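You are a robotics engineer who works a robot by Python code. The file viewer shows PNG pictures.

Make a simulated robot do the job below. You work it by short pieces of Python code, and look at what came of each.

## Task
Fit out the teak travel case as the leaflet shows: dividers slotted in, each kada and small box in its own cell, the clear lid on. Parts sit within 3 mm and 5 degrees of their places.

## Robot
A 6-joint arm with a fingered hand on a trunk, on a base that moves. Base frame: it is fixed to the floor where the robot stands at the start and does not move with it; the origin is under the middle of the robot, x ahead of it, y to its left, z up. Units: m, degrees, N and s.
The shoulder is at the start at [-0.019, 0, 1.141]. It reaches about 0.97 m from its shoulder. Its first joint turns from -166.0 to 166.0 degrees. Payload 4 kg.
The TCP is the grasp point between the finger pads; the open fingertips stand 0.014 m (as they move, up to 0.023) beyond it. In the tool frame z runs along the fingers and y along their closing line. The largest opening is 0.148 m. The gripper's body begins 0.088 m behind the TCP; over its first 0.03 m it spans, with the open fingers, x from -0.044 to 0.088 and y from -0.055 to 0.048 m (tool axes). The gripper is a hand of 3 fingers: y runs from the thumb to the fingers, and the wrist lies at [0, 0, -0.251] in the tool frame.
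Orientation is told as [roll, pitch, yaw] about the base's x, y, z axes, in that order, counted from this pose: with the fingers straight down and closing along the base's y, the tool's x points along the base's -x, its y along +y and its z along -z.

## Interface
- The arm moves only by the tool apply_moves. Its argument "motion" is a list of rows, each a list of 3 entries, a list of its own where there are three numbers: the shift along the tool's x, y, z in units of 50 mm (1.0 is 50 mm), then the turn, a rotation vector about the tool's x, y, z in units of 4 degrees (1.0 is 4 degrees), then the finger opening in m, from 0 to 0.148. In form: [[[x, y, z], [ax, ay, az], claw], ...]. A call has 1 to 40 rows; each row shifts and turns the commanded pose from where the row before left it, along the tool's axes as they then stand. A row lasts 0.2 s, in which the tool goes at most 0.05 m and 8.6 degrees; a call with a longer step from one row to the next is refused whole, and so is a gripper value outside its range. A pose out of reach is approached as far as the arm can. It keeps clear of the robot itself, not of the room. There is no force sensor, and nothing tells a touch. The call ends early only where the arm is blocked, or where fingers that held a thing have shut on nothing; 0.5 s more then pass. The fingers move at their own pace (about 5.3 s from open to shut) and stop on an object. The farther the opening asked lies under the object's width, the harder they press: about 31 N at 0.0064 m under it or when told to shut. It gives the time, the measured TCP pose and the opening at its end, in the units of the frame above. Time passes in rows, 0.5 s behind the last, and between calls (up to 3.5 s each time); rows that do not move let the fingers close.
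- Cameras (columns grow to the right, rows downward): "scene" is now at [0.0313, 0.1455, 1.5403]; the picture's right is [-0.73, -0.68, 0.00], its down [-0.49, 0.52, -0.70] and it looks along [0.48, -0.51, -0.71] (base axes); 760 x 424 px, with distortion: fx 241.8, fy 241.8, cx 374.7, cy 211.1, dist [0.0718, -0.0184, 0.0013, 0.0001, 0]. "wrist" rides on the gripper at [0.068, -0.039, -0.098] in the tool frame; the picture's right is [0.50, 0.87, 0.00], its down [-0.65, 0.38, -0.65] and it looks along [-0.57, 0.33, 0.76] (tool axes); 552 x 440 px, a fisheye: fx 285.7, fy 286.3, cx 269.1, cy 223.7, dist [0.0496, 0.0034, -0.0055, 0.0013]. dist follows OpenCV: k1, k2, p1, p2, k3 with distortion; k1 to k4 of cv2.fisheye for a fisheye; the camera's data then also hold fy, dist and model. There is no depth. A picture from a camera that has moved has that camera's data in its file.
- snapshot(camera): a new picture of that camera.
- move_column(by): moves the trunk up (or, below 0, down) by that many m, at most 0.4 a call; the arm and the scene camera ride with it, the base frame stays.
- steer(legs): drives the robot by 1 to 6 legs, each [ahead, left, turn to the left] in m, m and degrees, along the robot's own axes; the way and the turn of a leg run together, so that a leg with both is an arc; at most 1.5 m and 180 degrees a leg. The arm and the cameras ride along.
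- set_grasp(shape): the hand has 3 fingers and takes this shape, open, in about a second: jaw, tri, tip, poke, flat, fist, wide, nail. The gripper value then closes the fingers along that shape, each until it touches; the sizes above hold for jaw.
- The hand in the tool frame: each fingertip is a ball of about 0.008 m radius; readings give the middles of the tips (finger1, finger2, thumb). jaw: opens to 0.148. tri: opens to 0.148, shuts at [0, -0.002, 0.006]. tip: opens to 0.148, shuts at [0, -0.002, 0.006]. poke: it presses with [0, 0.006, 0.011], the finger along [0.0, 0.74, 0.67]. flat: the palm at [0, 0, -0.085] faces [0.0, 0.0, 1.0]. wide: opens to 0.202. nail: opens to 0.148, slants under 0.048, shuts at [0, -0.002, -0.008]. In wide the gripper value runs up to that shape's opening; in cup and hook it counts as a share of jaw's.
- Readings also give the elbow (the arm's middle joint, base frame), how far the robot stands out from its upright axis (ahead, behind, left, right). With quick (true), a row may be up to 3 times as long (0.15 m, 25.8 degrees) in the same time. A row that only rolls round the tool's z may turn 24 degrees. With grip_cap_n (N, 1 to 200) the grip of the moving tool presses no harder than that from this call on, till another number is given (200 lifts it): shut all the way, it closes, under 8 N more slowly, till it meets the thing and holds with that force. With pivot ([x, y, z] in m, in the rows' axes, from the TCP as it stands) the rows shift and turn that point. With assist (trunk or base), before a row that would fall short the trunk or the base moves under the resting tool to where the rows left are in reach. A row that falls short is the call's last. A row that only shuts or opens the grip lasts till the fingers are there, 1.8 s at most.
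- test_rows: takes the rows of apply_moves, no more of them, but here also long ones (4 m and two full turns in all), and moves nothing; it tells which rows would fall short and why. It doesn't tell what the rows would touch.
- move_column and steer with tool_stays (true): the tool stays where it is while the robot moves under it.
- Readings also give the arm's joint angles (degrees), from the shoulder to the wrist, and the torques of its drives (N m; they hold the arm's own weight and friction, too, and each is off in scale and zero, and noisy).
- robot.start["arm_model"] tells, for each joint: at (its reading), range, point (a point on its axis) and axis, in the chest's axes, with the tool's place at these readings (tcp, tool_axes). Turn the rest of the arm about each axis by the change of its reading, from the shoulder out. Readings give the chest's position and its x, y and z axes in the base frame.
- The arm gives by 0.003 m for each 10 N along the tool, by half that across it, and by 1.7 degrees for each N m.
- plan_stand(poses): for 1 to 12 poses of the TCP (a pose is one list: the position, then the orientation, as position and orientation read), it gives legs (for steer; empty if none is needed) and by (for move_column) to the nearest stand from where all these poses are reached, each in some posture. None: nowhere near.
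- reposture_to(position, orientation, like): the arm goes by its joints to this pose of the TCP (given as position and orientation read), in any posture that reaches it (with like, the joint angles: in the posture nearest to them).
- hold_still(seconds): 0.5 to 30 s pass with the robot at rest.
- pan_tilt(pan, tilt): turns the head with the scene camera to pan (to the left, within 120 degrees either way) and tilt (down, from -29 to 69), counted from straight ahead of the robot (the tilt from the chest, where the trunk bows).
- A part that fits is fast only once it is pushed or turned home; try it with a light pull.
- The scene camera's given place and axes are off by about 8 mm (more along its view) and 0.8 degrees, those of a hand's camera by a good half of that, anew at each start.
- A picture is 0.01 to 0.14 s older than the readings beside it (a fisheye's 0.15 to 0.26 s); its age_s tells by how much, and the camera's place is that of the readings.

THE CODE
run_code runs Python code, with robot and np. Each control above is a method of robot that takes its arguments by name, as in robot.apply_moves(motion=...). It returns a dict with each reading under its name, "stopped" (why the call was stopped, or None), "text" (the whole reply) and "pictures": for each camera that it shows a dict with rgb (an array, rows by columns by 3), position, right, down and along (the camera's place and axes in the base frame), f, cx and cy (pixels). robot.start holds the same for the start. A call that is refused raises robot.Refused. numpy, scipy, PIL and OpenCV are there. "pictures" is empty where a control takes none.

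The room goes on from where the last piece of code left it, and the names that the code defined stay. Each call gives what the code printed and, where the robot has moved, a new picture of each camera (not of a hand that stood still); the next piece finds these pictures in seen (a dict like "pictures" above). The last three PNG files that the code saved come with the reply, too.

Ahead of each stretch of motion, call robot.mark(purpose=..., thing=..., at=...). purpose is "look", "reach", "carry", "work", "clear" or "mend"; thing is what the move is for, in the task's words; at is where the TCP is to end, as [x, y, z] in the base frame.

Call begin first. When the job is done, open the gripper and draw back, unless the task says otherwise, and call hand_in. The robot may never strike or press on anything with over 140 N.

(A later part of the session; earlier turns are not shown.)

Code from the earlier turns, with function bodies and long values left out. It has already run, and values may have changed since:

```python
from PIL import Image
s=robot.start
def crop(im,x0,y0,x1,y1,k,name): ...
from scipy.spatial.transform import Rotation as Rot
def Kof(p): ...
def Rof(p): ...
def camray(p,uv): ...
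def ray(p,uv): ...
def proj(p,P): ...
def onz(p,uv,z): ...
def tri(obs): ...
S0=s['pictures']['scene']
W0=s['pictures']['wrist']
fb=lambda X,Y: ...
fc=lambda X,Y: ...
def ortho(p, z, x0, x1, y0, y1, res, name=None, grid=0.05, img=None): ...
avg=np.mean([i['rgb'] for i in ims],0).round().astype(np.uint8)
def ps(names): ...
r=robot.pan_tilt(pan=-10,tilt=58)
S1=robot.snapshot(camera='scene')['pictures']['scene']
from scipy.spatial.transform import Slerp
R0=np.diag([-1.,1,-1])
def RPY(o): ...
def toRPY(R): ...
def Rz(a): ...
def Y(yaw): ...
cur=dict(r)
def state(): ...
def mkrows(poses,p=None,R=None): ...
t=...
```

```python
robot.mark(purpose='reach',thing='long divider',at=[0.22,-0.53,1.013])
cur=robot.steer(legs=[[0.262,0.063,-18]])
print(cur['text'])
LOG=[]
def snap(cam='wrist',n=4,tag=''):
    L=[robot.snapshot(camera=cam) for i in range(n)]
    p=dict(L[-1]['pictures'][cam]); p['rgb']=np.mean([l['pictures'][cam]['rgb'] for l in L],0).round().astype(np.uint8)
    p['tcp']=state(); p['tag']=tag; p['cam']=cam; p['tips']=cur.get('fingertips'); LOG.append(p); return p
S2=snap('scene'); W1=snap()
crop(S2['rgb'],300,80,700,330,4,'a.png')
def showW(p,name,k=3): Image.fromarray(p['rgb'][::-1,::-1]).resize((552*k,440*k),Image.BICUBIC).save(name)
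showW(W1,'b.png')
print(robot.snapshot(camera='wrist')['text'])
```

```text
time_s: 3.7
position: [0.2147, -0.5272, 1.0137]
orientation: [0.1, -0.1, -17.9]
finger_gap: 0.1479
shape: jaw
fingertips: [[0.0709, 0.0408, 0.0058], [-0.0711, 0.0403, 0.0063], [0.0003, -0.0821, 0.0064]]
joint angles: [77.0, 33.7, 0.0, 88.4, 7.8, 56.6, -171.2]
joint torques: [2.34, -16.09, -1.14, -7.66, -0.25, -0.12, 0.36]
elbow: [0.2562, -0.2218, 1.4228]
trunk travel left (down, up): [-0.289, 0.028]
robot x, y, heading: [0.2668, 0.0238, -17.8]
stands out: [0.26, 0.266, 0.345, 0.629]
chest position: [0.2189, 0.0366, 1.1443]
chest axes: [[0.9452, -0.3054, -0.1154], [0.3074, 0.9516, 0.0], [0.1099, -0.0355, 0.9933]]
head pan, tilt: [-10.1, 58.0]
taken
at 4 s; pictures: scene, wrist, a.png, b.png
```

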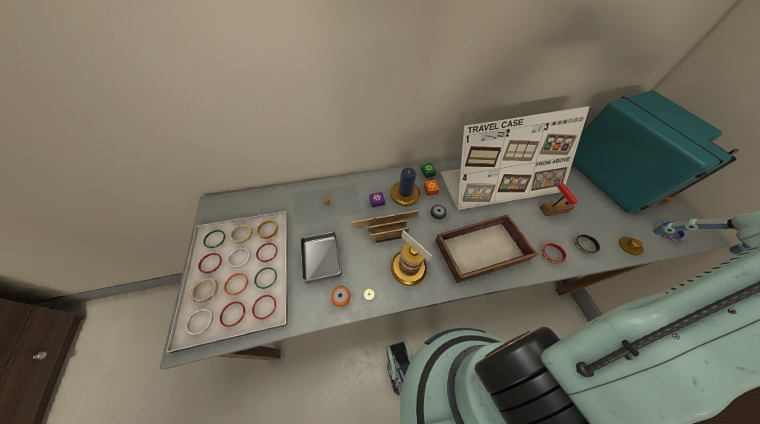

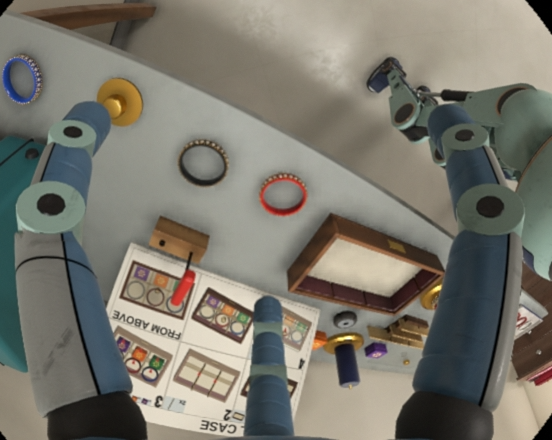

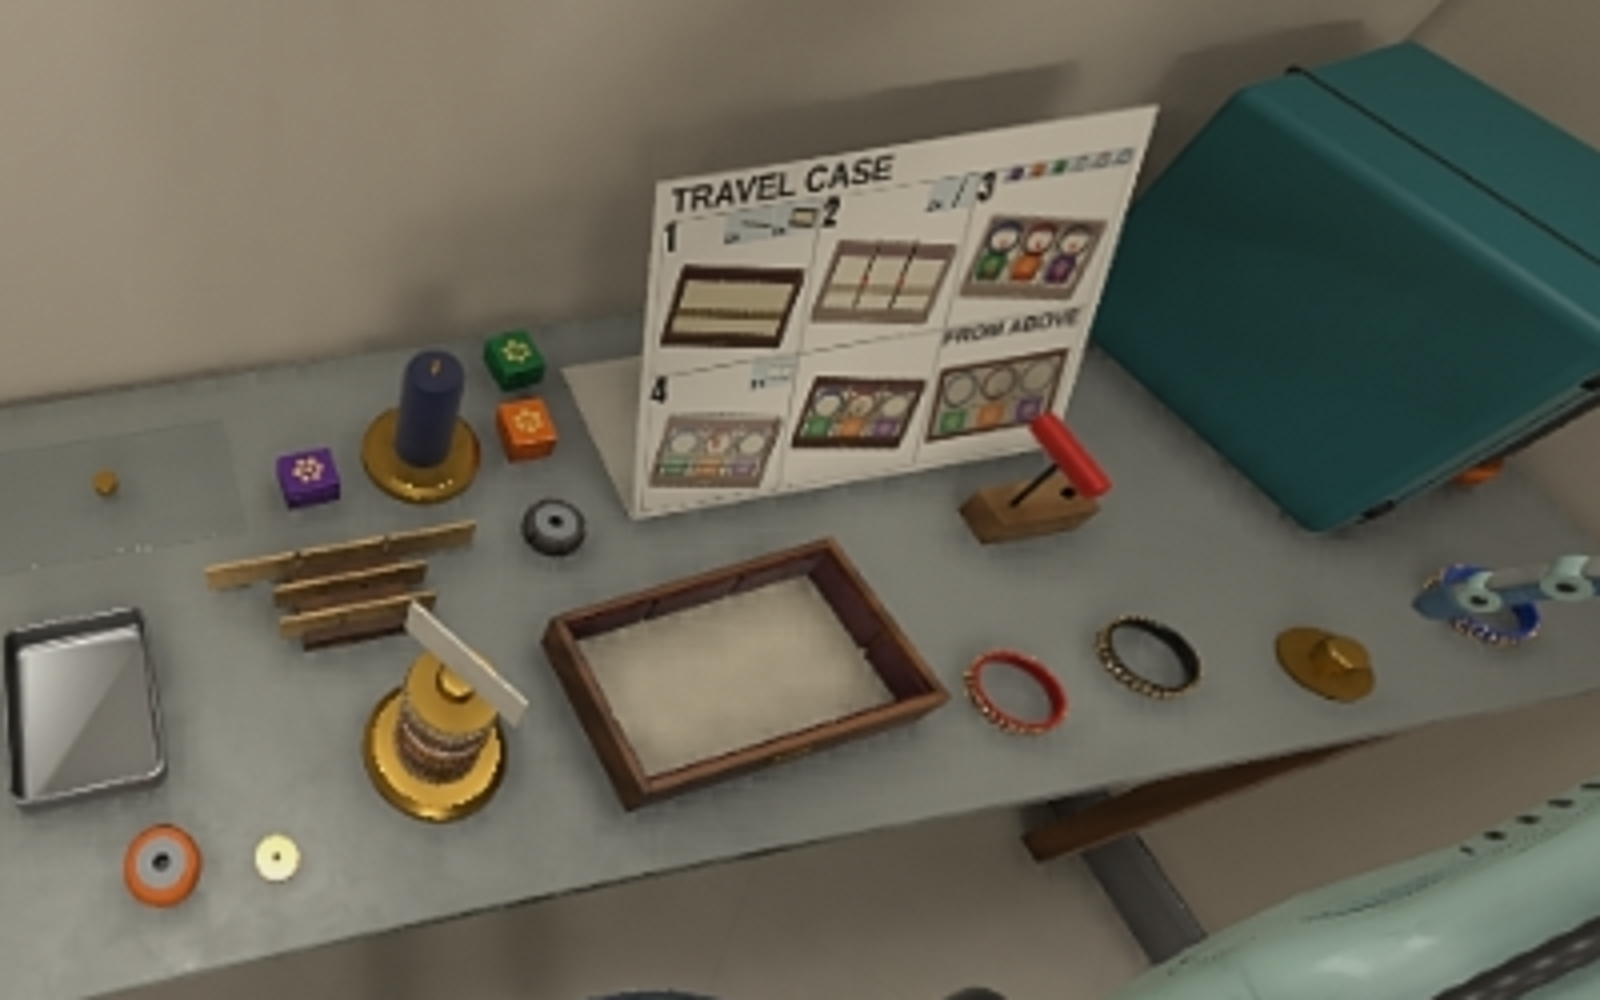

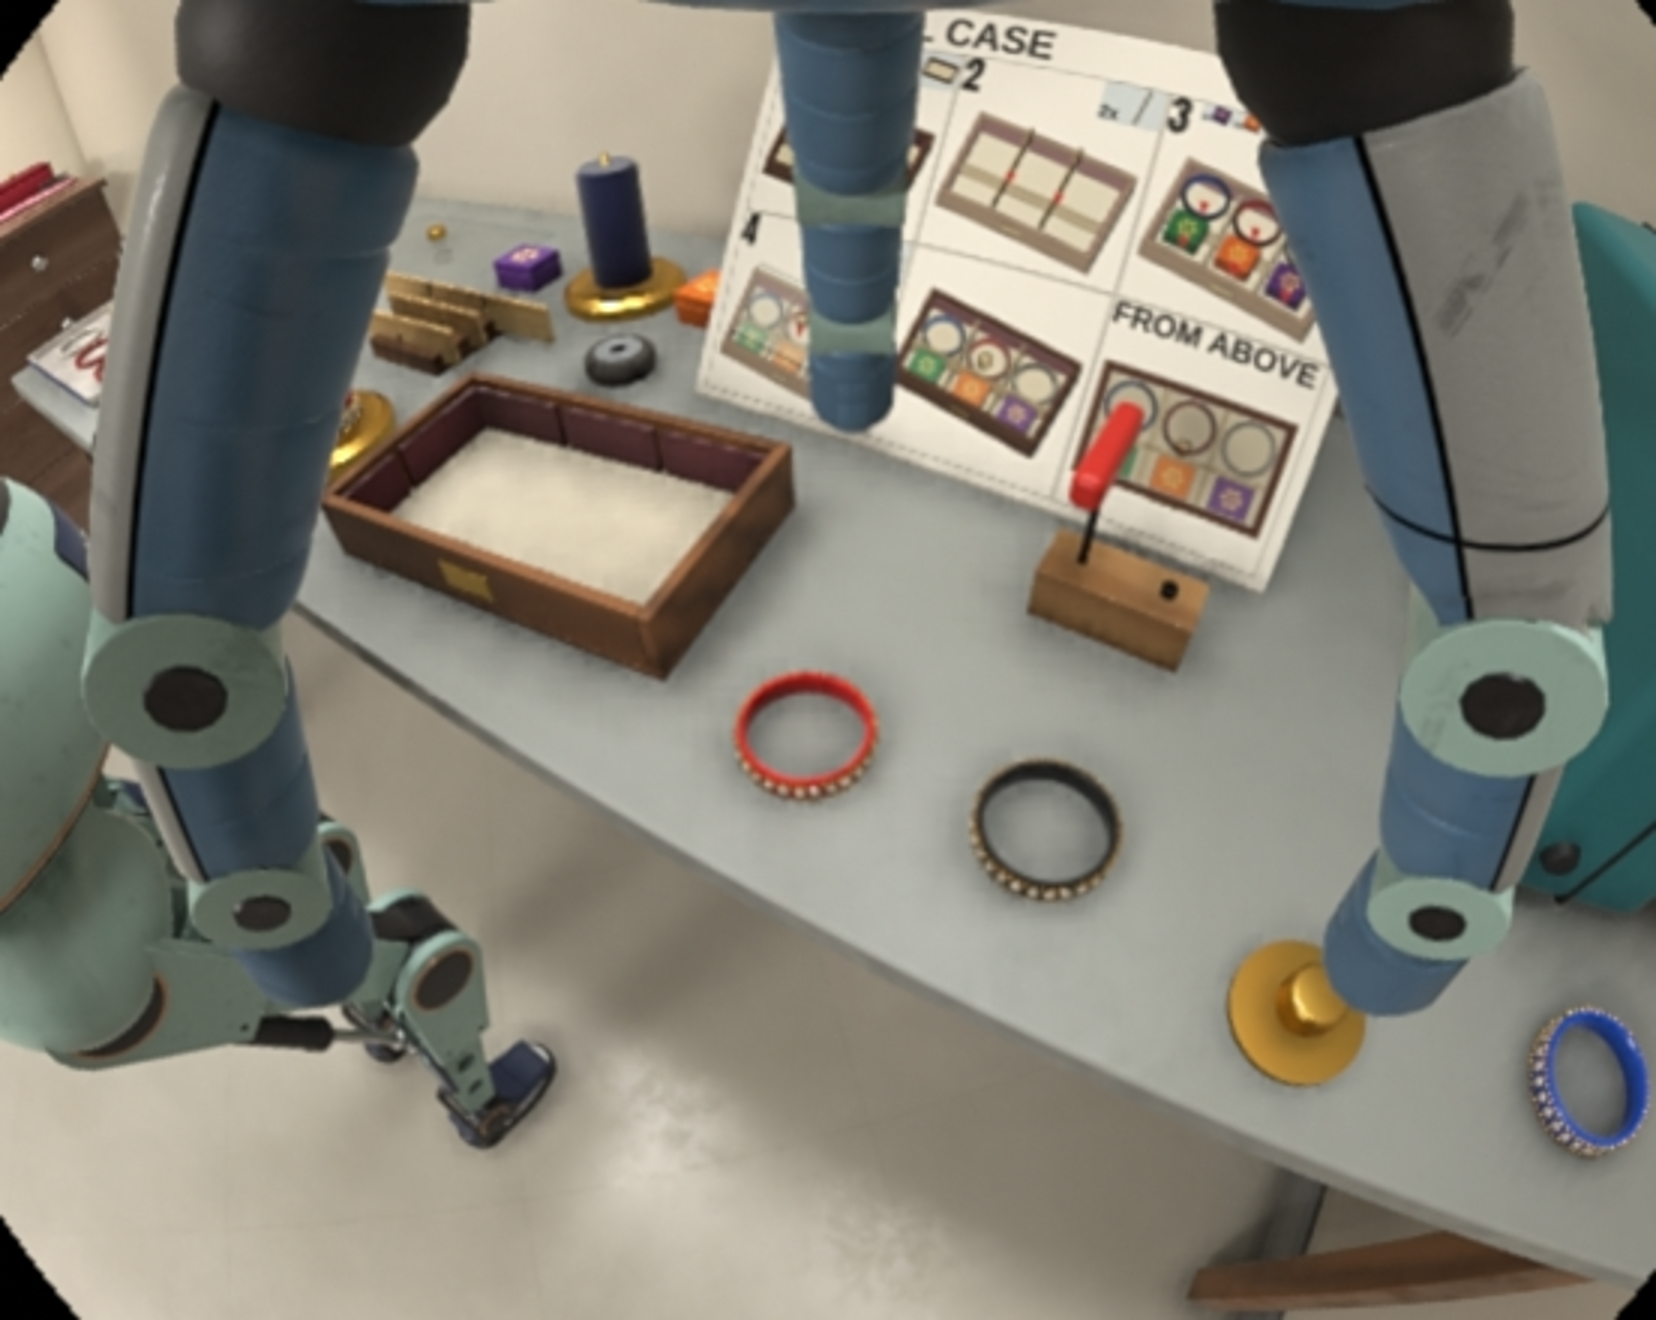

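```python
f2=lambda X,Y:(300+(X+.5)/4-.5,80+(Y+.5)/4-.5)
f0=lambda X,Y:(230+(X+.5)/10-.5,180+(Y+.5)/10-.5)
print('sign far',tri([(S2,f2(414,603)),(S0,f0(482,511)),(W0,fc(604,87))]))
print('sign near',tri([(S2,f2(527,707)),(S0,f0(733,630)),(W0,fc(537,113))]))
print('candle',tri([(S2,f2(436,362)),(S0,f0(594,108)),(W1,fc(604,153))]))
print('leafTL',tri([(S2,f2(657,183)),(S0,(305+122/8-.5,110+305/8-.5)),(W0,fc(1084,-3))]))
print('leafTR',tri([(S2,f2(1159,105)),(S0,(305+793/8-.5,110+113/8-.5)),(W0,fc(1624,186))]))
print('leafBL',tri([(S2,f2(636,519)),(W1,fc(696,391)),(W0,fc(941,326))]))
print('div R top',tri([(S2,f2(474,522)),(W1,fc(548,310)),(S0,f0(768,415))]))
print('purple',tri([(S2,f2(307,467)),(W1,fc(527,255)),(S0,f0(390,413))]))
print('knob',tri([(S2,f2(105,481)),(W1,fc(436,232)),(W0,fc(728,155))]))
print('Thandle',tri([(S2,f2(1070,453)),(W1,fc(1108,452)),(W0,fc(1287,424))]))
print('blue',tri([(S2,f2(1482,607)),(W1,fc(1588,1082)),(W0,fc(1610,1112))]))
print(onz(S2,[f2(206,573),f2(474,522),f2(273,590),f2(425,562),f2(279,622),f2(434,592)],0.785))
```

```text
sign far (array([ 0.601 , -0.0141,  0.9466]), [array([-0.3, -1.3]), array([ 0.1, -2.3]), array([ 2.9, -2.9])])
sign near (array([ 0.5029, -0.037 ,  0.9516]), [array([ 0.4, -1. ]), array([-0.8, -2.7]), array([ 3.2, -3.6])])
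candle (array([ 0.8164, -0.1775,  0.8875]), [array([ 0.3, -1.4]), array([-0., -2.]), array([ 2.7, -4.2])])
leafTL (array([ 0.8008, -0.3533,  1.0173]), [array([ 0.9, -2.1]), array([ 0.5, -2.3]), array([ 4.3, -4.5])])
leafTR (array([ 0.6819, -0.7602,  1.0147]), [array([ 2.1, -2.2]), array([ 1.2, -2.1]), array([ 7. , -4.7])])
leafBL (array([ 0.6566, -0.3141,  0.7618]), [array([ 0.6, -2.3]), array([ 0.9, -1. ]), array([ 1.8, -1.4])])
div R top (array([ 0.7078, -0.1613,  0.7903]), [array([-0.1, -1.2]), array([ 2.3, -3.3]), array([-0. , -1.5])])
purple (array([ 0.8393, -0.0621,  0.7776]), [array([-0.1, -1.1]), array([ 2.4, -3.7]), array([-0. , -2.1])])
knob (array([0.923 , 0.1054, 0.7778]), [array([ 0.7, -3.6]), array([ 1.2, -1.3]), array([ 1.6, -1.4])])
Thandle (array([ 0.5054, -0.5991,  0.8589]), [array([ 1.2, -1.9]), array([ 1.3, -0.9]), array([ 1.9, -1.8])])
blue (array([ 0.2536, -0.903 ,  0.7352]), [array([ 1.3, -0.7]), array([1.7, 2. ]), array([ 1.1, -2.5])])
[[ 0.7715  0.0738  0.785 ]
 [ 0.7059 -0.1614  0.785 ]
 [ 0.7291  0.0299  0.785 ]
 [ 0.6913 -0.1006  0.785 ]
 [ 0.6995  0.0394  0.785 ]
 [ 0.6624 -0.0916  0.785 ]]
at 4 s; pictures: none, as the robot has not moved
```

```python
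from scipy.interpolate import PchipInterpolator, CubicSpline
GAP=[0.148]
def plan(wps,v=0.04,w=7.0,blend=0.04,ease=True,nmin=1,start=None,g0=None):
    """wps: list of (pos,R,gap or None). polyline with rounded corners, eased at both ends"""
    p,R=state() if start is None else start
    Ps=[p];Rs=[R];Gs=[GAP[0] if g0 is None else g0]
    for q,Q,g in wps:
        Ps.append(np.array(q,float));Rs.append(Rs[-1] if Q is None else Q);Gs.append(Gs[-1] if g is None else g)
    Ps=np.array(Ps); n=len(Ps)-1
    sl=Slerp(np.arange(n+1),Rot.from_matrix(np.array(Rs)))
    L=np.linalg.norm(np.diff(Ps,axis=0),axis=1)+1e-9
    u=np.linspace(0,n,400*n+1)
    X=np.array([np.interp(u,np.arange(n+1),Ps[:,k]) for k in range(3)]).T
    bl=[blend]*(n-1) if np.isscalar(blend) else blend
    for i in range(1,n):
        if bl[i-1]<=0: continue
        a=min(0.5,bl[i-1]/L[i-1]); b=min(0.5,bl[i-1]/L[i])
        A=Ps[i]+(Ps[i-1]-Ps[i])*a; B=Ps[i]+(Ps[i+1]-Ps[i])*b
        m=(u>=i-a)&(u<=i+b); t=np.interp(u[m],[i-a,i,i+b],[0,.5,1])[:,None]
        X[m]=(1-t)**2*A+2*t*(1-t)*Ps[i]+t*t*B
    Q=sl(u); dang=np.degrees((Q[:-1].inv()*Q[1:]).magnitude()); dp=np.linalg.norm(np.diff(X,axis=0),axis=1)
    vv=np.full(len(dp),v) if np.isscalar(v) else np.array(v)[np.minimum(u[:-1].astype(int),n-1)]
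    T=np.r_[0,np.cumsum(np.maximum(dp/vv,dang/w)+1e-9)]
    tot=T[-1]
    if ease and tot>2.5:
        N=int(np.ceil(tot+2)); N=max(N,nmin); sp=np.ones(N); sp[0]=sp[-1]=.33; sp[1]=sp[-2]=.67
    else:
        N=max(int(np.ceil(tot)),nmin); sp=np.ones(N)
    ts=np.cumsum(sp)/sp.sum()*tot
    us=np.clip(np.interp(ts,T,u),0,n); us[-1]=n
    return [(np.array([np.interp(a,u,X[:,k]) for k in range(3)]),sl(a).as_matrix(),float(np.interp(a,np.arange(n+1),Gs))) for a in us]
def rep():
    print('stopped:',cur['stopped'],'| t',cur['time_s'],'pos',cur['position'],'ori',cur['orientation'],'gap',cur['finger_gap'],'\n tips',cur['fingertips'],'\n j',cur['joint angles'],'tq',cur['joint torques'],'chest',cur['chest position'])
def go(wps,cap=None,extra=None,**k):
    global cur
    poses=plan(wps,**k)
    if extra: poses+= [(poses[-1][0],poses[-1][1],g) for g in extra]
    rows=mkrows(poses)
    assert len(rows)<=40,len(rows)
    t=robot.test_rows(motion=rows)
    if t['would fall short']: print('NOT MOVED',t['text']); return False
    kw={} if cap is None else {'grip_cap_n':cap}
    cur=robot.apply_moves(motion=rows,**kw); GAP[0]=poses[-1][2]
    print(len(rows),'rows',end=' '); rep(); return cur['stopped'] is None
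robot.mark(purpose='reach',thing='long divider',at=[0.40,-0.36,0.91])
go([([0.40,-0.36,0.91],Y(-22),0.125)])
W2=snap(); showW(W2,'a.png')
```

```text
Traceback (most recent call last):
  File "code10", line 47, in <module>
    go([([0.40,-0.36,0.91],Y(-22),0.125)])
    ~~^^^^^^^^^^^^^^^^^^^^^^^^^^^^^^^^^^^^
  File "code10", line 42, in go
    if t['would fall short']: print('NOT MOVED',t['text']); return False
       ~^^^^^^^^^^^^^^^^^^^^
KeyError: 'would fall short'
at 4 s; pictures: scene, wrist
```

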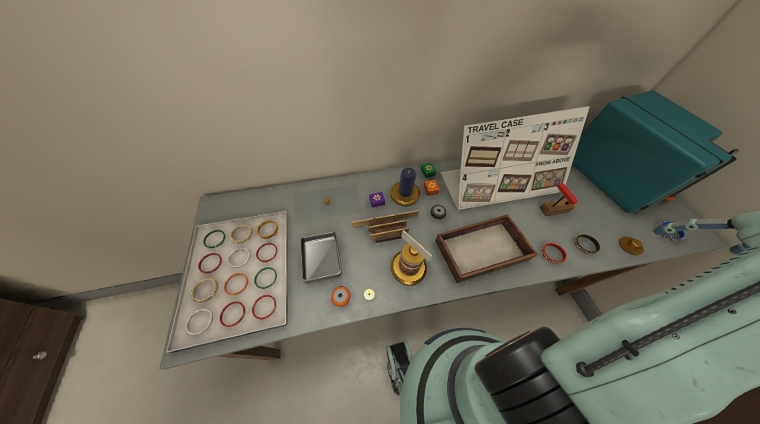

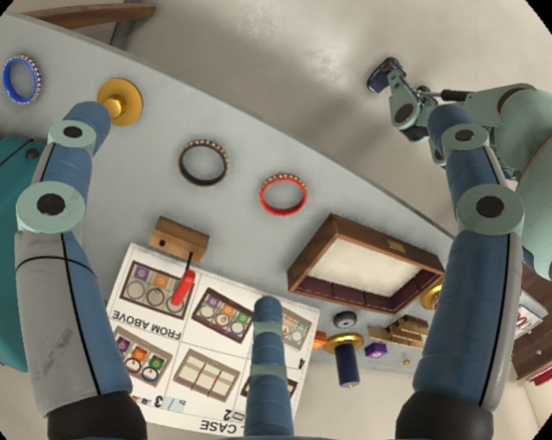

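```python
def go(wps,cap=None,extra=None,**k):
    global cur
    poses=plan(wps,**k)
    if extra: poses+= [(poses[-1][0],poses[-1][1],g) for g in extra]
    rows=mkrows(poses)
    assert len(rows)<=40,len(rows)
    t=robot.test_rows(motion=rows)
    if t.get('would fall short'): print('NOT MOVED',t['text']); return False
    kw={} if cap is None else {'grip_cap_n':cap}
    cur=robot.apply_moves(motion=rows,**kw); GAP[0]=poses[-1][2]
    print(len(rows),'rows',end=' '); rep(); return cur['stopped'] is None
robot.mark(purpose='reach',thing='long divider',at=[0.40,-0.36,0.91])
go([([0.40,-0.36,0.91],Y(-22),0.125)])
W2=snap(); showW(W2,'a.png')
```

```text
9 rows stopped: None | t 5.8 pos [0.4002, -0.3606, 0.9093] ori [-0.2, 0.0, -21.8] gap 0.1258 
 tips [[0.0619, 0.0355, 0.0053], [-0.0603, 0.0349, 0.0059], [0.0003, -0.0712, 0.0065]] 
 j [51.0, 25.7, 0.0, 121.9, 10.6, 28.5, -146.2] tq [2.27, -12.53, -0.67, -5.12, -0.15, 0.02, 0.25] chest [0.2188, 0.0368, 1.1443]
at 6 s; pictures: scene, wrist, a.png
```

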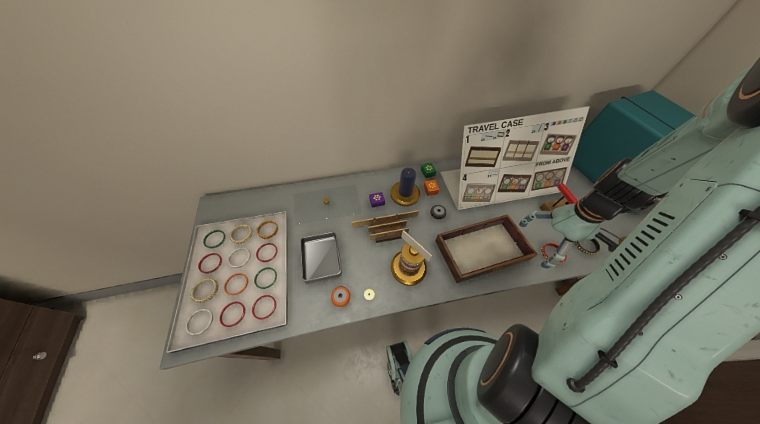

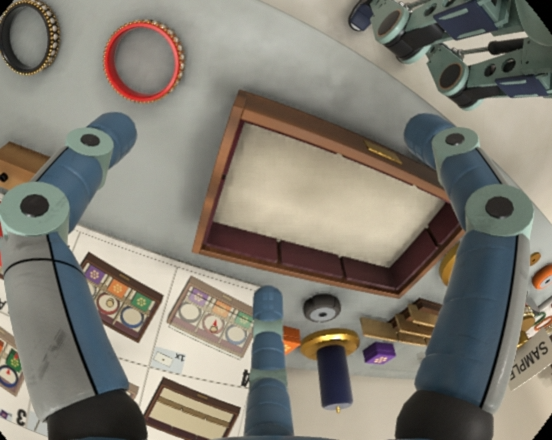

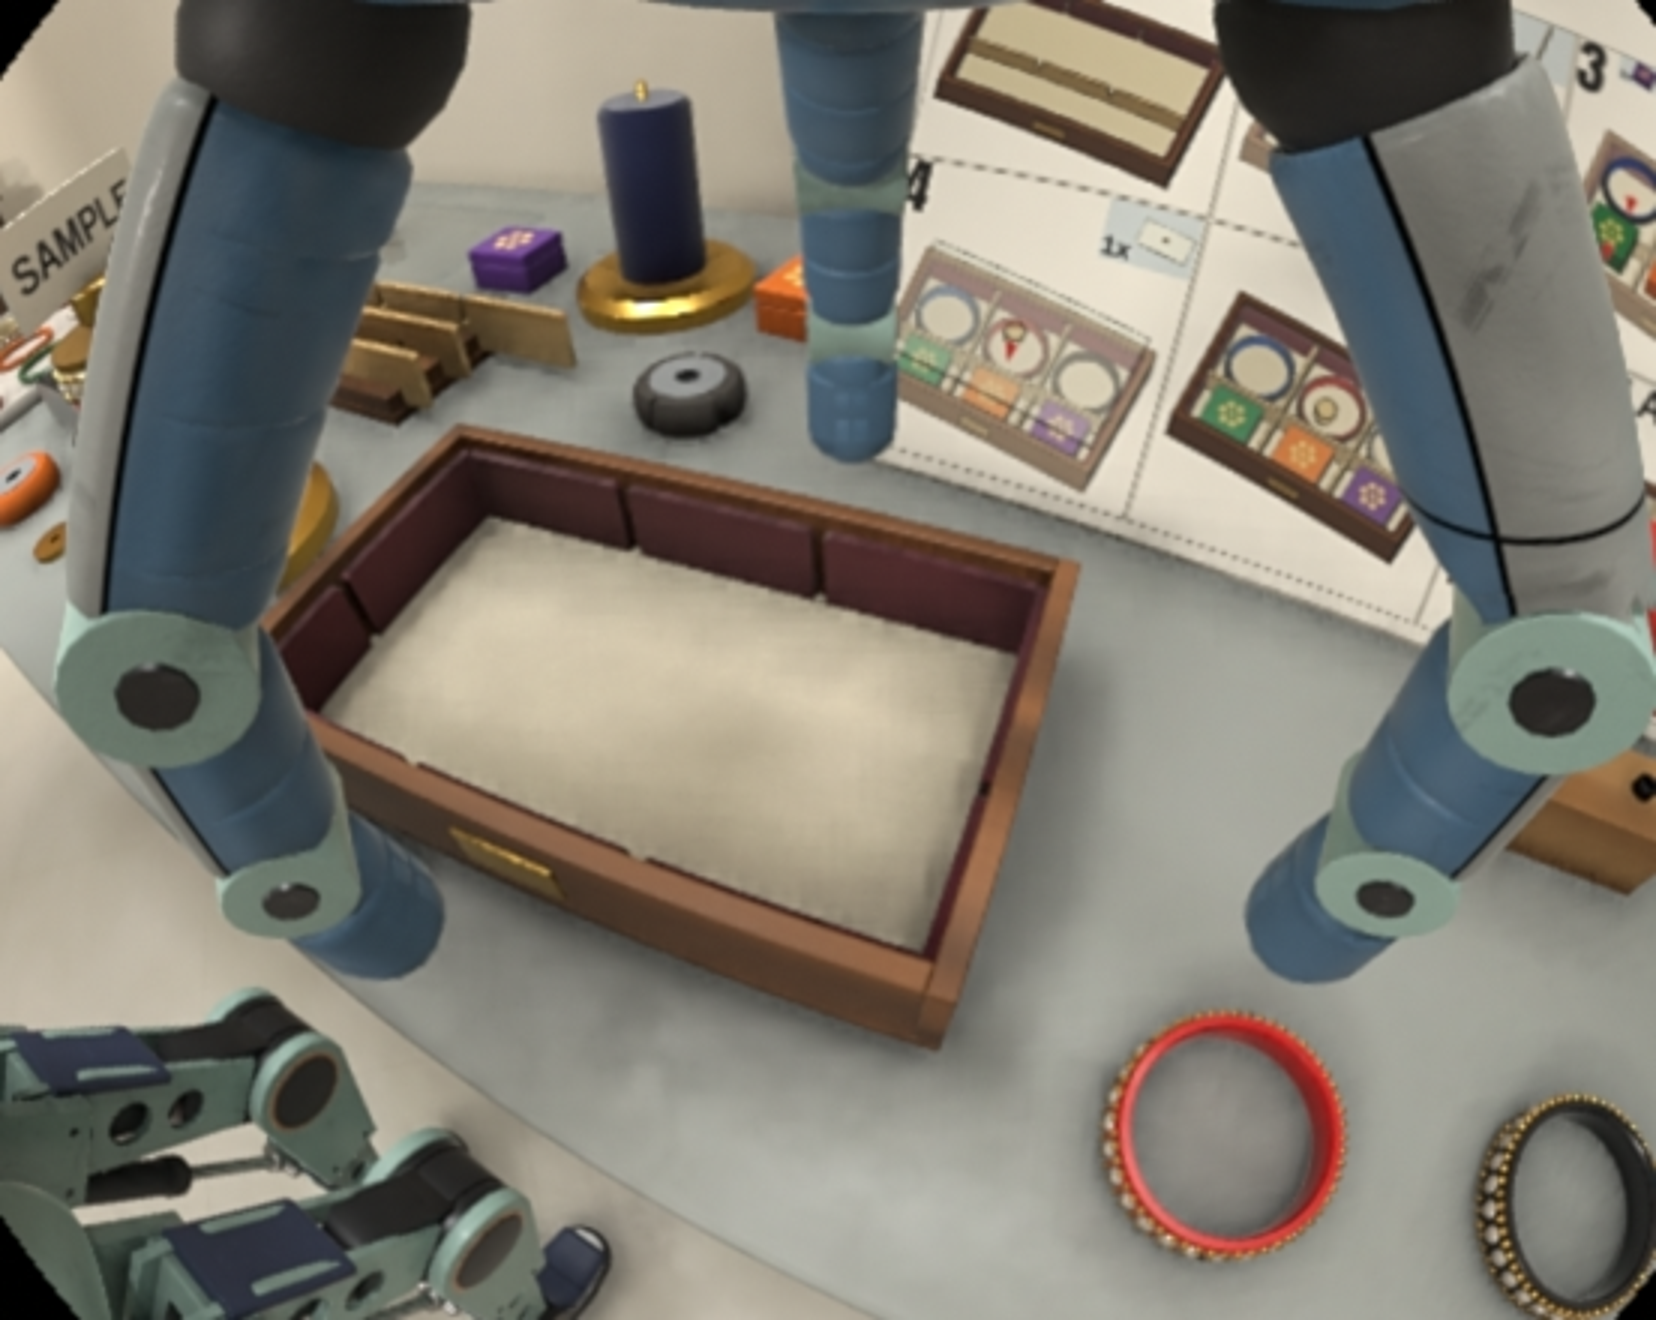

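```python
robot.mark(purpose='reach',thing='long divider',at=[0.57,-0.22,0.895])
go([([0.57,-0.22,0.895],Y(-28),0.10)])
W3=snap(); showW(W3,'a.png')
S3=snap('scene'); crop(S3['rgb'],300,80,700,330,4,'b.png')
```

```text
8 rows stopped: None | t 7.9 pos [0.571, -0.2198, 0.8953] ori [0.2, 0.2, -28.1] gap 0.1012 
 tips [[0.0511, 0.0281, 0.0056], [-0.0508, 0.0287, 0.0058], [0.0006, -0.058, 0.0066]] 
 j [19.7, 24.9, 0.0, 123.6, 5.4, 25.7, -104.3] tq [1.58, -13.2, -0.82, -4.3, -0.11, -0.02, 0.35] chest [0.2188, 0.0367, 1.1443]
at 8 s; pictures: scene, wrist, a.png, b.png
```

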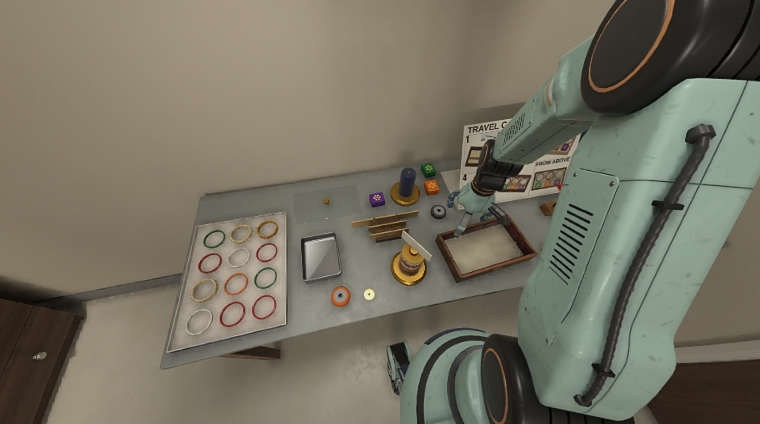

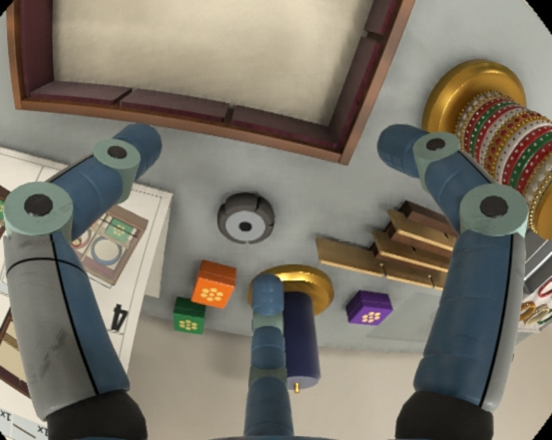

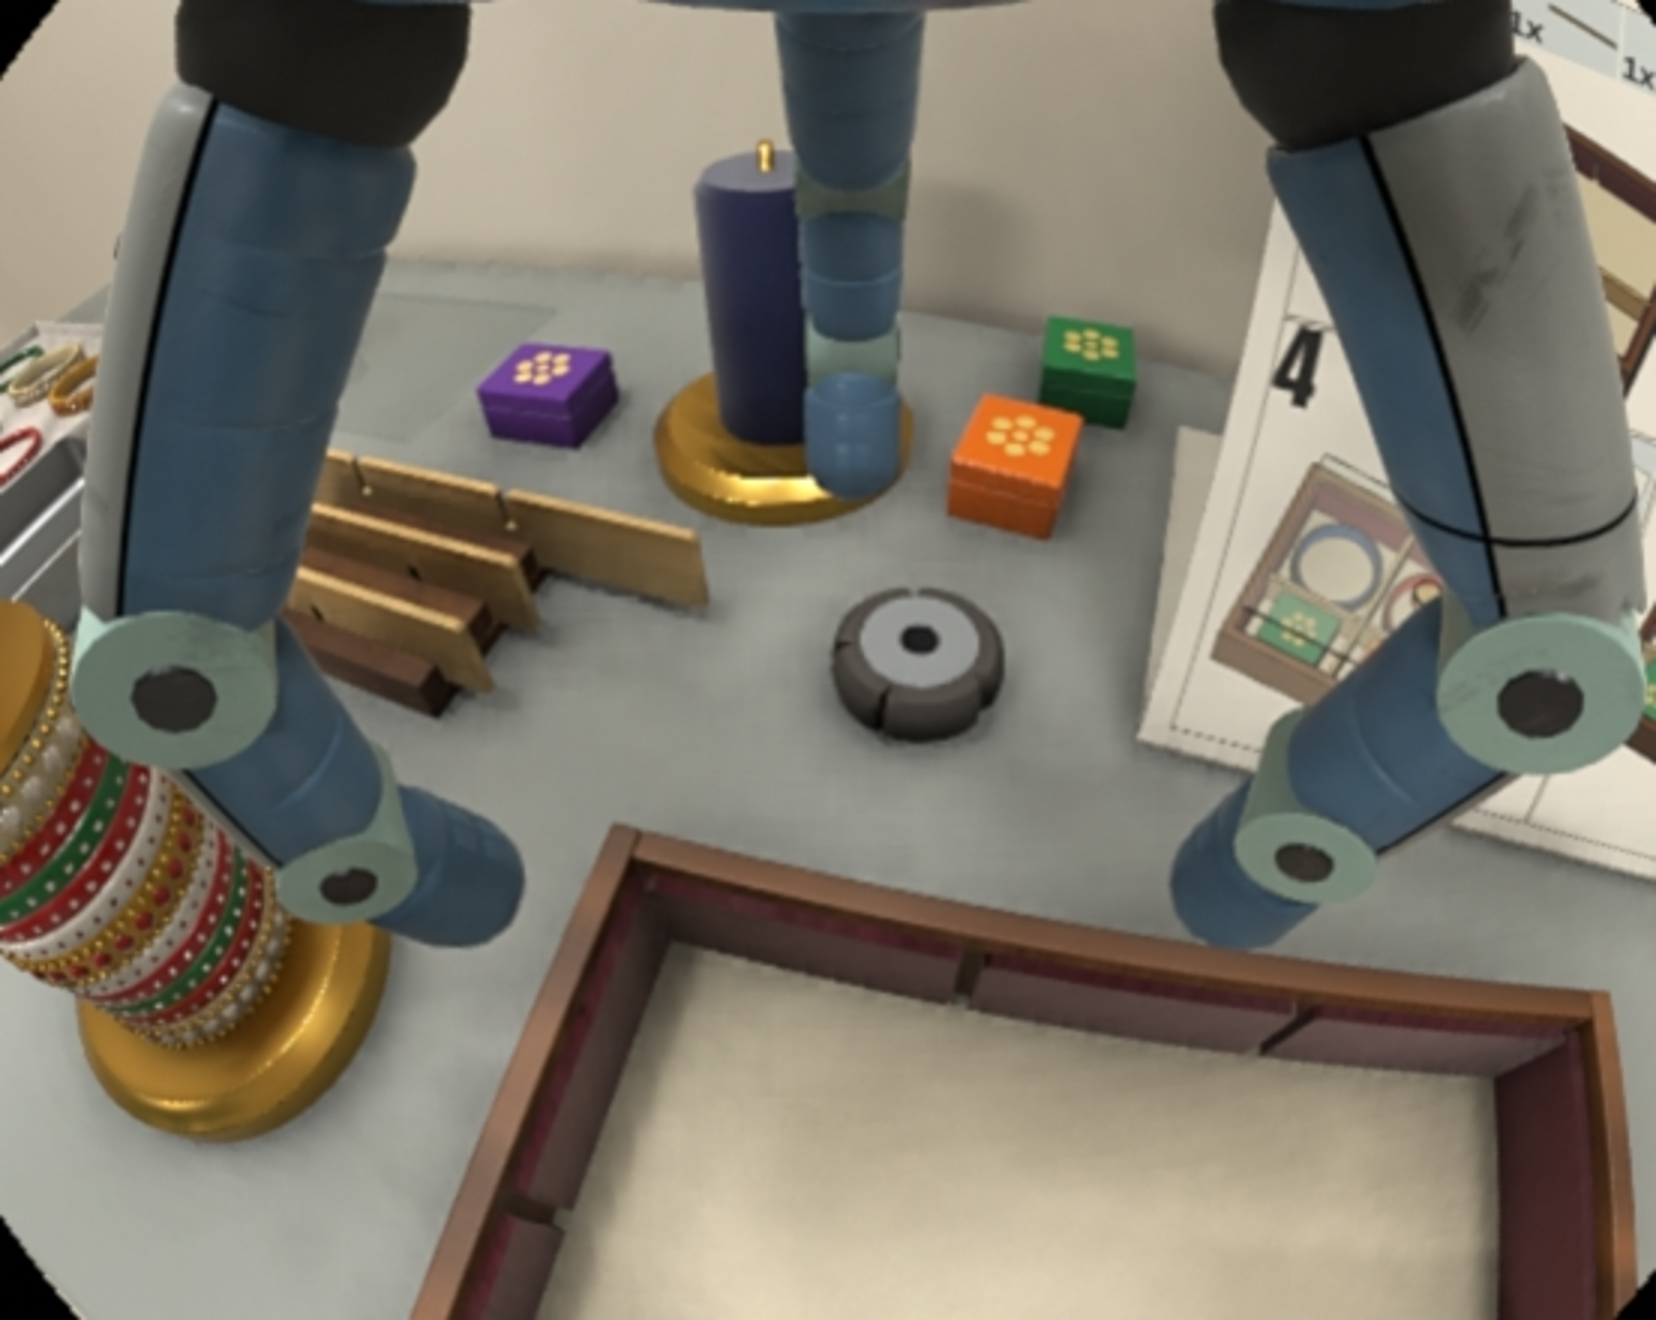

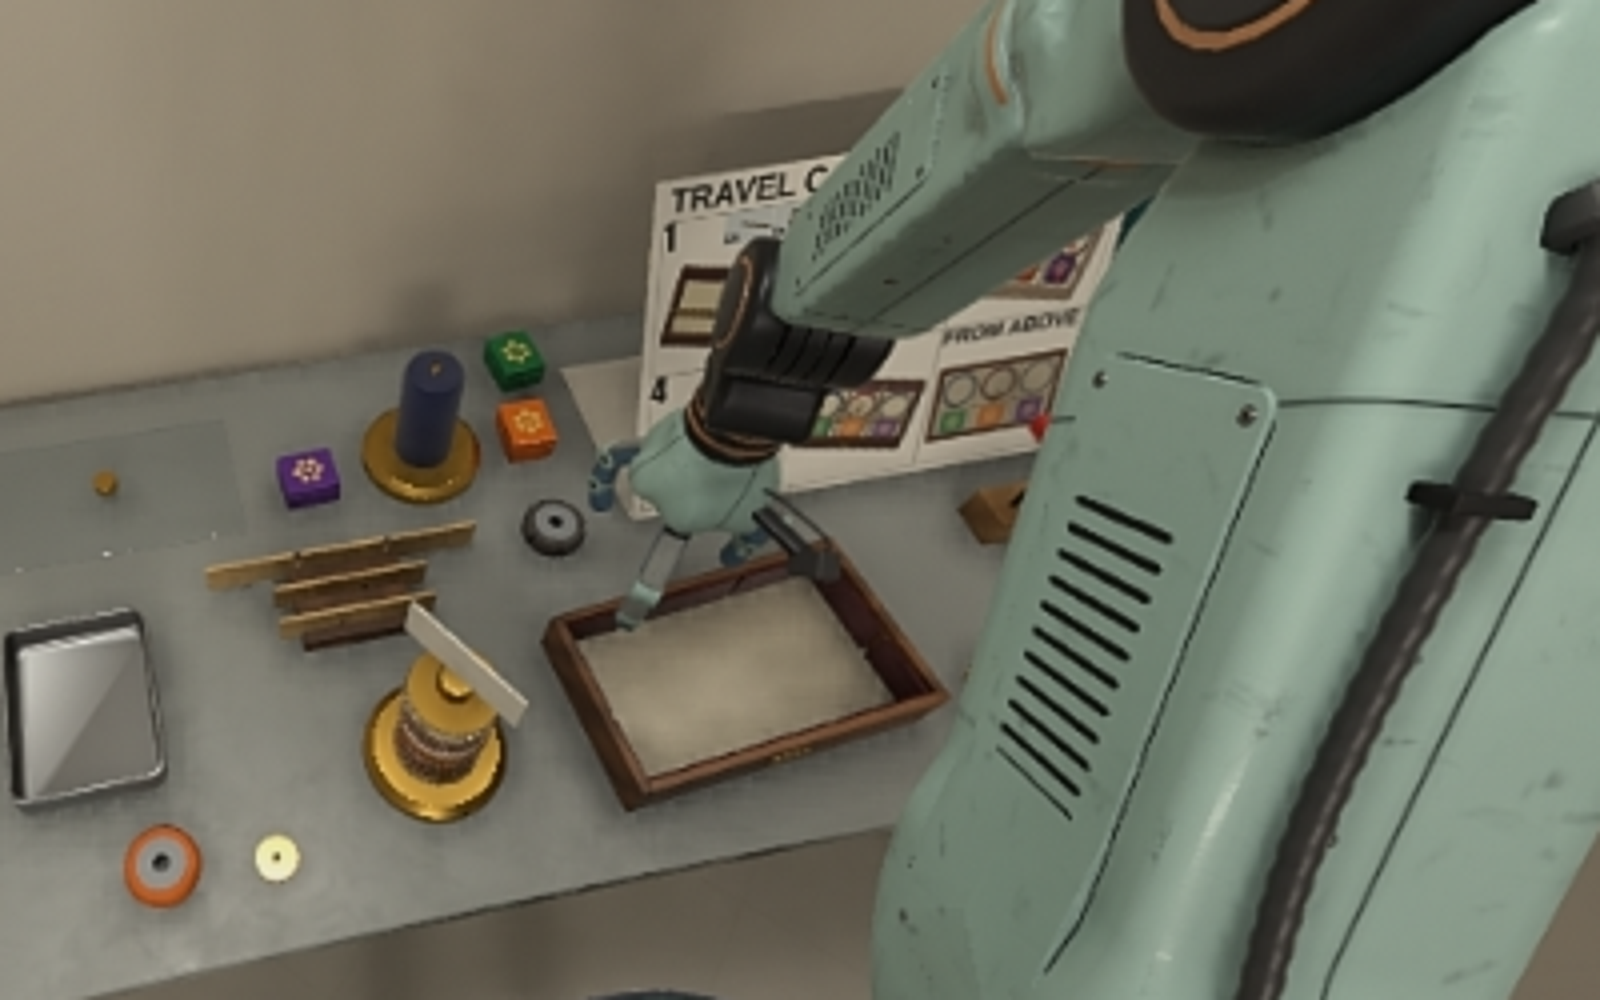

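```python
robot.mark(purpose='reach',thing='long divider',at=[0.70,-0.10,0.895])
go([([0.70,-0.10,0.895],Y(-52),0.075)])
W4=snap(); showW(W4,'a.png')
```

```text
7 rows stopped: None | t 9.8 pos [0.7004, -0.1025, 0.896] ori [-0.3, -0.1, -52.1] gap 0.0739 
 tips [[0.0388, 0.023, 0.0056], [-0.0387, 0.0224, 0.0059], [0.0002, -0.0459, 0.0062]] 
 j [-2.2, 30.1, 0.0, 111.0, -1.0, 32.3, -52.8] tq [0.06, -15.09, -0.95, -5.59, -0.16, -0.07, 0.31] chest [0.2188, 0.0367, 1.1443]
at 10 s; pictures: scene, wrist, a.png
```

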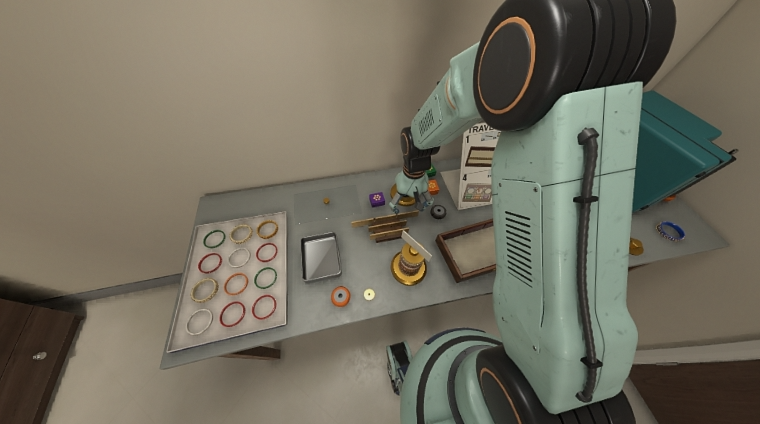

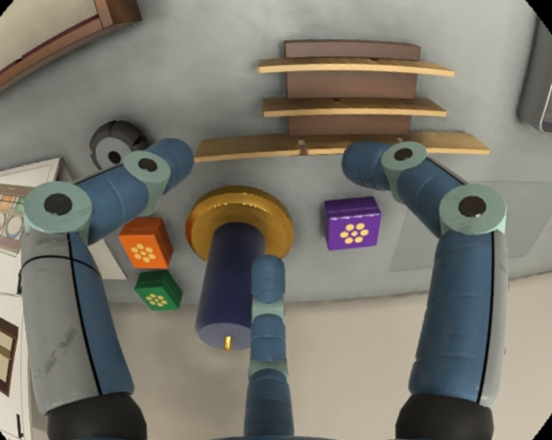

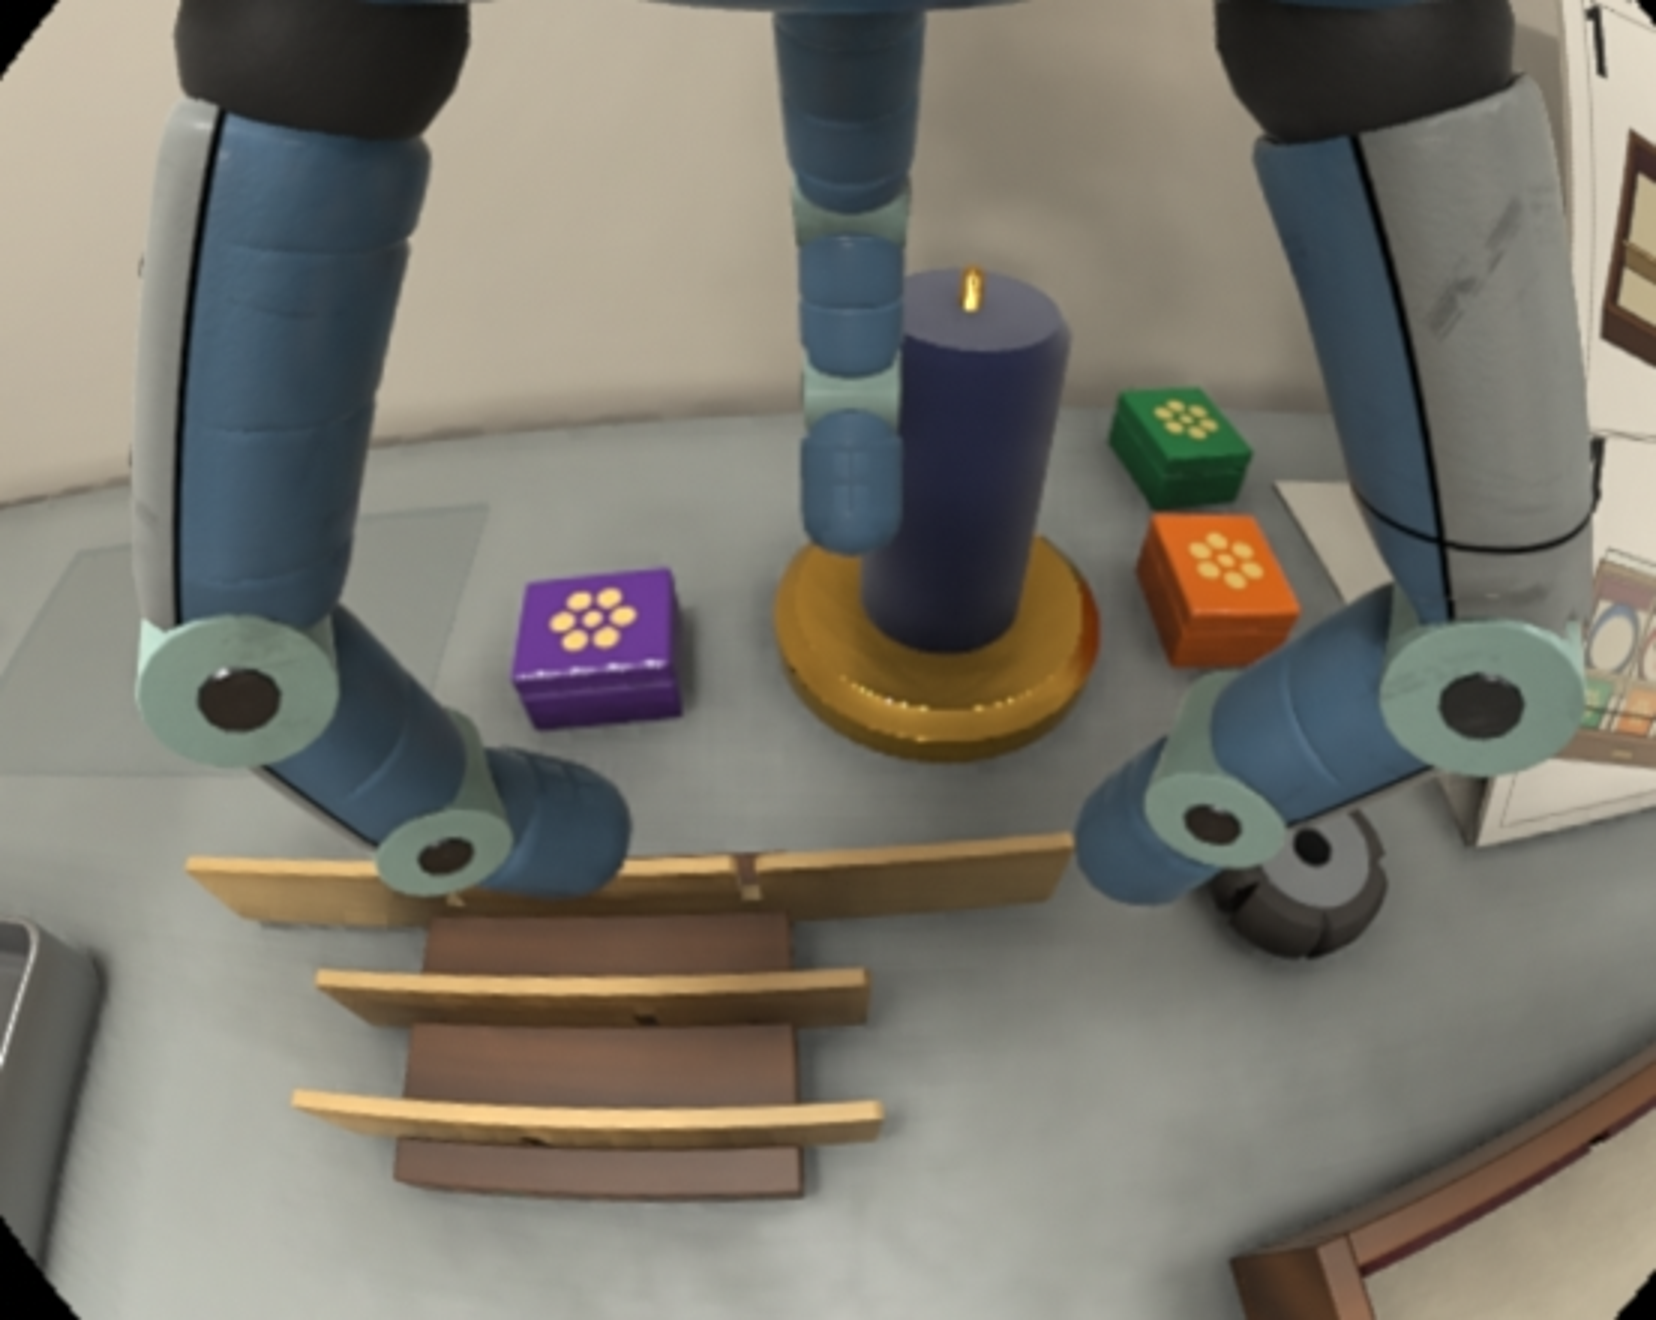

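```python
W0['tcp']=(np.array(s['position']),RPY(s['orientation']))
for w in (W0,W1,W2,W3,W4):
    p,R=w['tcp']; print(R.T@(w['position']-p), Rot.from_matrix(R.T@Rof(w)).as_rotvec(degrees=True))
OBS={'W0':dict(FL=(597,340),FR=(860,482),BR=(1013,376),BL=(750,271),FRb=(863,540)),
'W1':dict(BL=(469,374),BR=(792,441),FR=(644,621),FL=(324,500),FRb=(665,680),wheel=(618,348),wick=(604,152),purple=(527,255)),
'W2':dict(BL=(459,424),BR=(1081,563),FR=(957,1003),FRb=(941,1051),wick=(641,81),wheel=(689,375),purple=(514,240),LtR=(566,313),LbR=(576,366),fBL=(487,516),fBR=(1018,655)),
'W3':dict(BL=(615,824),BR=(1609,991),wick=(765,141),wheel=(919,639),purple=(543,367),orange=(1021,436),green=(1091,344),LtR=(696,534),LbR=(709,606),fBL=(671,940),fBR=(1496,1076),leaf=(1138,738)),
'W4':dict(BL=(1316,1245),wick=(974,267),wheel=(1312,846),purple=(592,619),orange=(1226,560),green=(1185,418),LtR=(1072,840),LbR=(1050,899),leaf=(1476,846))}
for n in sorted({k for o in OBS.values() for k in o}):
    print(n,*tri([(globals()[v],fc(*o[n])) for v,o in OBS.items() if n in o]))
```

```text
[ 0.0675 -0.0372 -0.0989] [-37.0408 -21.3158  57.3382]
[ 0.0675 -0.0392 -0.0979] [-36.8135 -21.3727  57.2954]
[ 0.0673 -0.0399 -0.0974] [-36.9972 -21.3667  57.3942]
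[ 0.0681 -0.0396 -0.0969] [-36.9396 -21.2409  57.3879]
[ 0.068  -0.0394 -0.0982] [-37.042  -21.4342  57.2433]
BL [ 0.5908 -0.1656  0.8099] [array([2.6, 0.2]), array([0.5, 0.1]), array([ 0. , -0.9]), array([-5. ,  0.3]), array([-0.6,  7.2])]
BR [ 0.5388 -0.423   0.8115] [array([ 0.6, -0.4]), array([ 1.1, -1.4]), array([-0.9,  0.4]), array([-2.3,  4.4])]
FL [ 0.4436 -0.1396  0.81  ] [array([-0.5, -0.4]), array([0.7, 0.3])]
FR [ 0.3875 -0.3904  0.8103] [array([0.6, 0.1]), array([-0. , -0.4]), array([-1.2,  1.2])]
FRb [ 0.3883 -0.3923  0.7651] [array([ 0.7, -0.5]), array([ 0.7, -0.1]), array([-2.4,  1.7])]
LbR [ 0.6996 -0.1667  0.7716] [array([ 1.8, -1.2]), array([-0.9, -0.2]), array([-0.8,  3.4])]
LtR [ 0.7016 -0.1665  0.8037] [array([ 1.9, -1. ]), array([-1.5, -0.5]), array([-0.5,  3.5])]
fBL [ 0.5775 -0.172   0.7697] [array([ 1.2, -0.6]), array([-1.7,  1.2])]
fBR [ 0.5272 -0.4056  0.7725] [array([ 0.6, -0.7]), array([-0.7,  0.9])]
green [ 0.8553 -0.3263  0.7946] [array([-0.1,  0.2]), array([ 0.1, -0.2])]
leaf [ 0.646  -0.3101  0.7714] [array([ 0.1, -0.2]), array([-0.1,  0.2])]
orange [ 0.7754 -0.2823  0.7943] [array([-0.,  0.]), array([ 0., -0.])]
purple [ 0.8406 -0.067   0.7881] [array([ 1.5, -0.4]), array([-0. , -0.8]), array([-2. , -0.2]), array([-0. ,  3.5])]
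wheel [ 0.6759 -0.2425  0.7841] [array([ 1.5, -0.6]), array([ 0.7, -0.8]), array([-3.4,  0.4]), array([0.7, 3.3])]
wick [ 0.8159 -0.1847  0.8994] [array([ 1. , -0.3]), array([-0.3, -0.2]), array([-2.6,  0.3]), array([1.4, 0.8])]
at 10 s; pictures: none, as the robot has not moved
```

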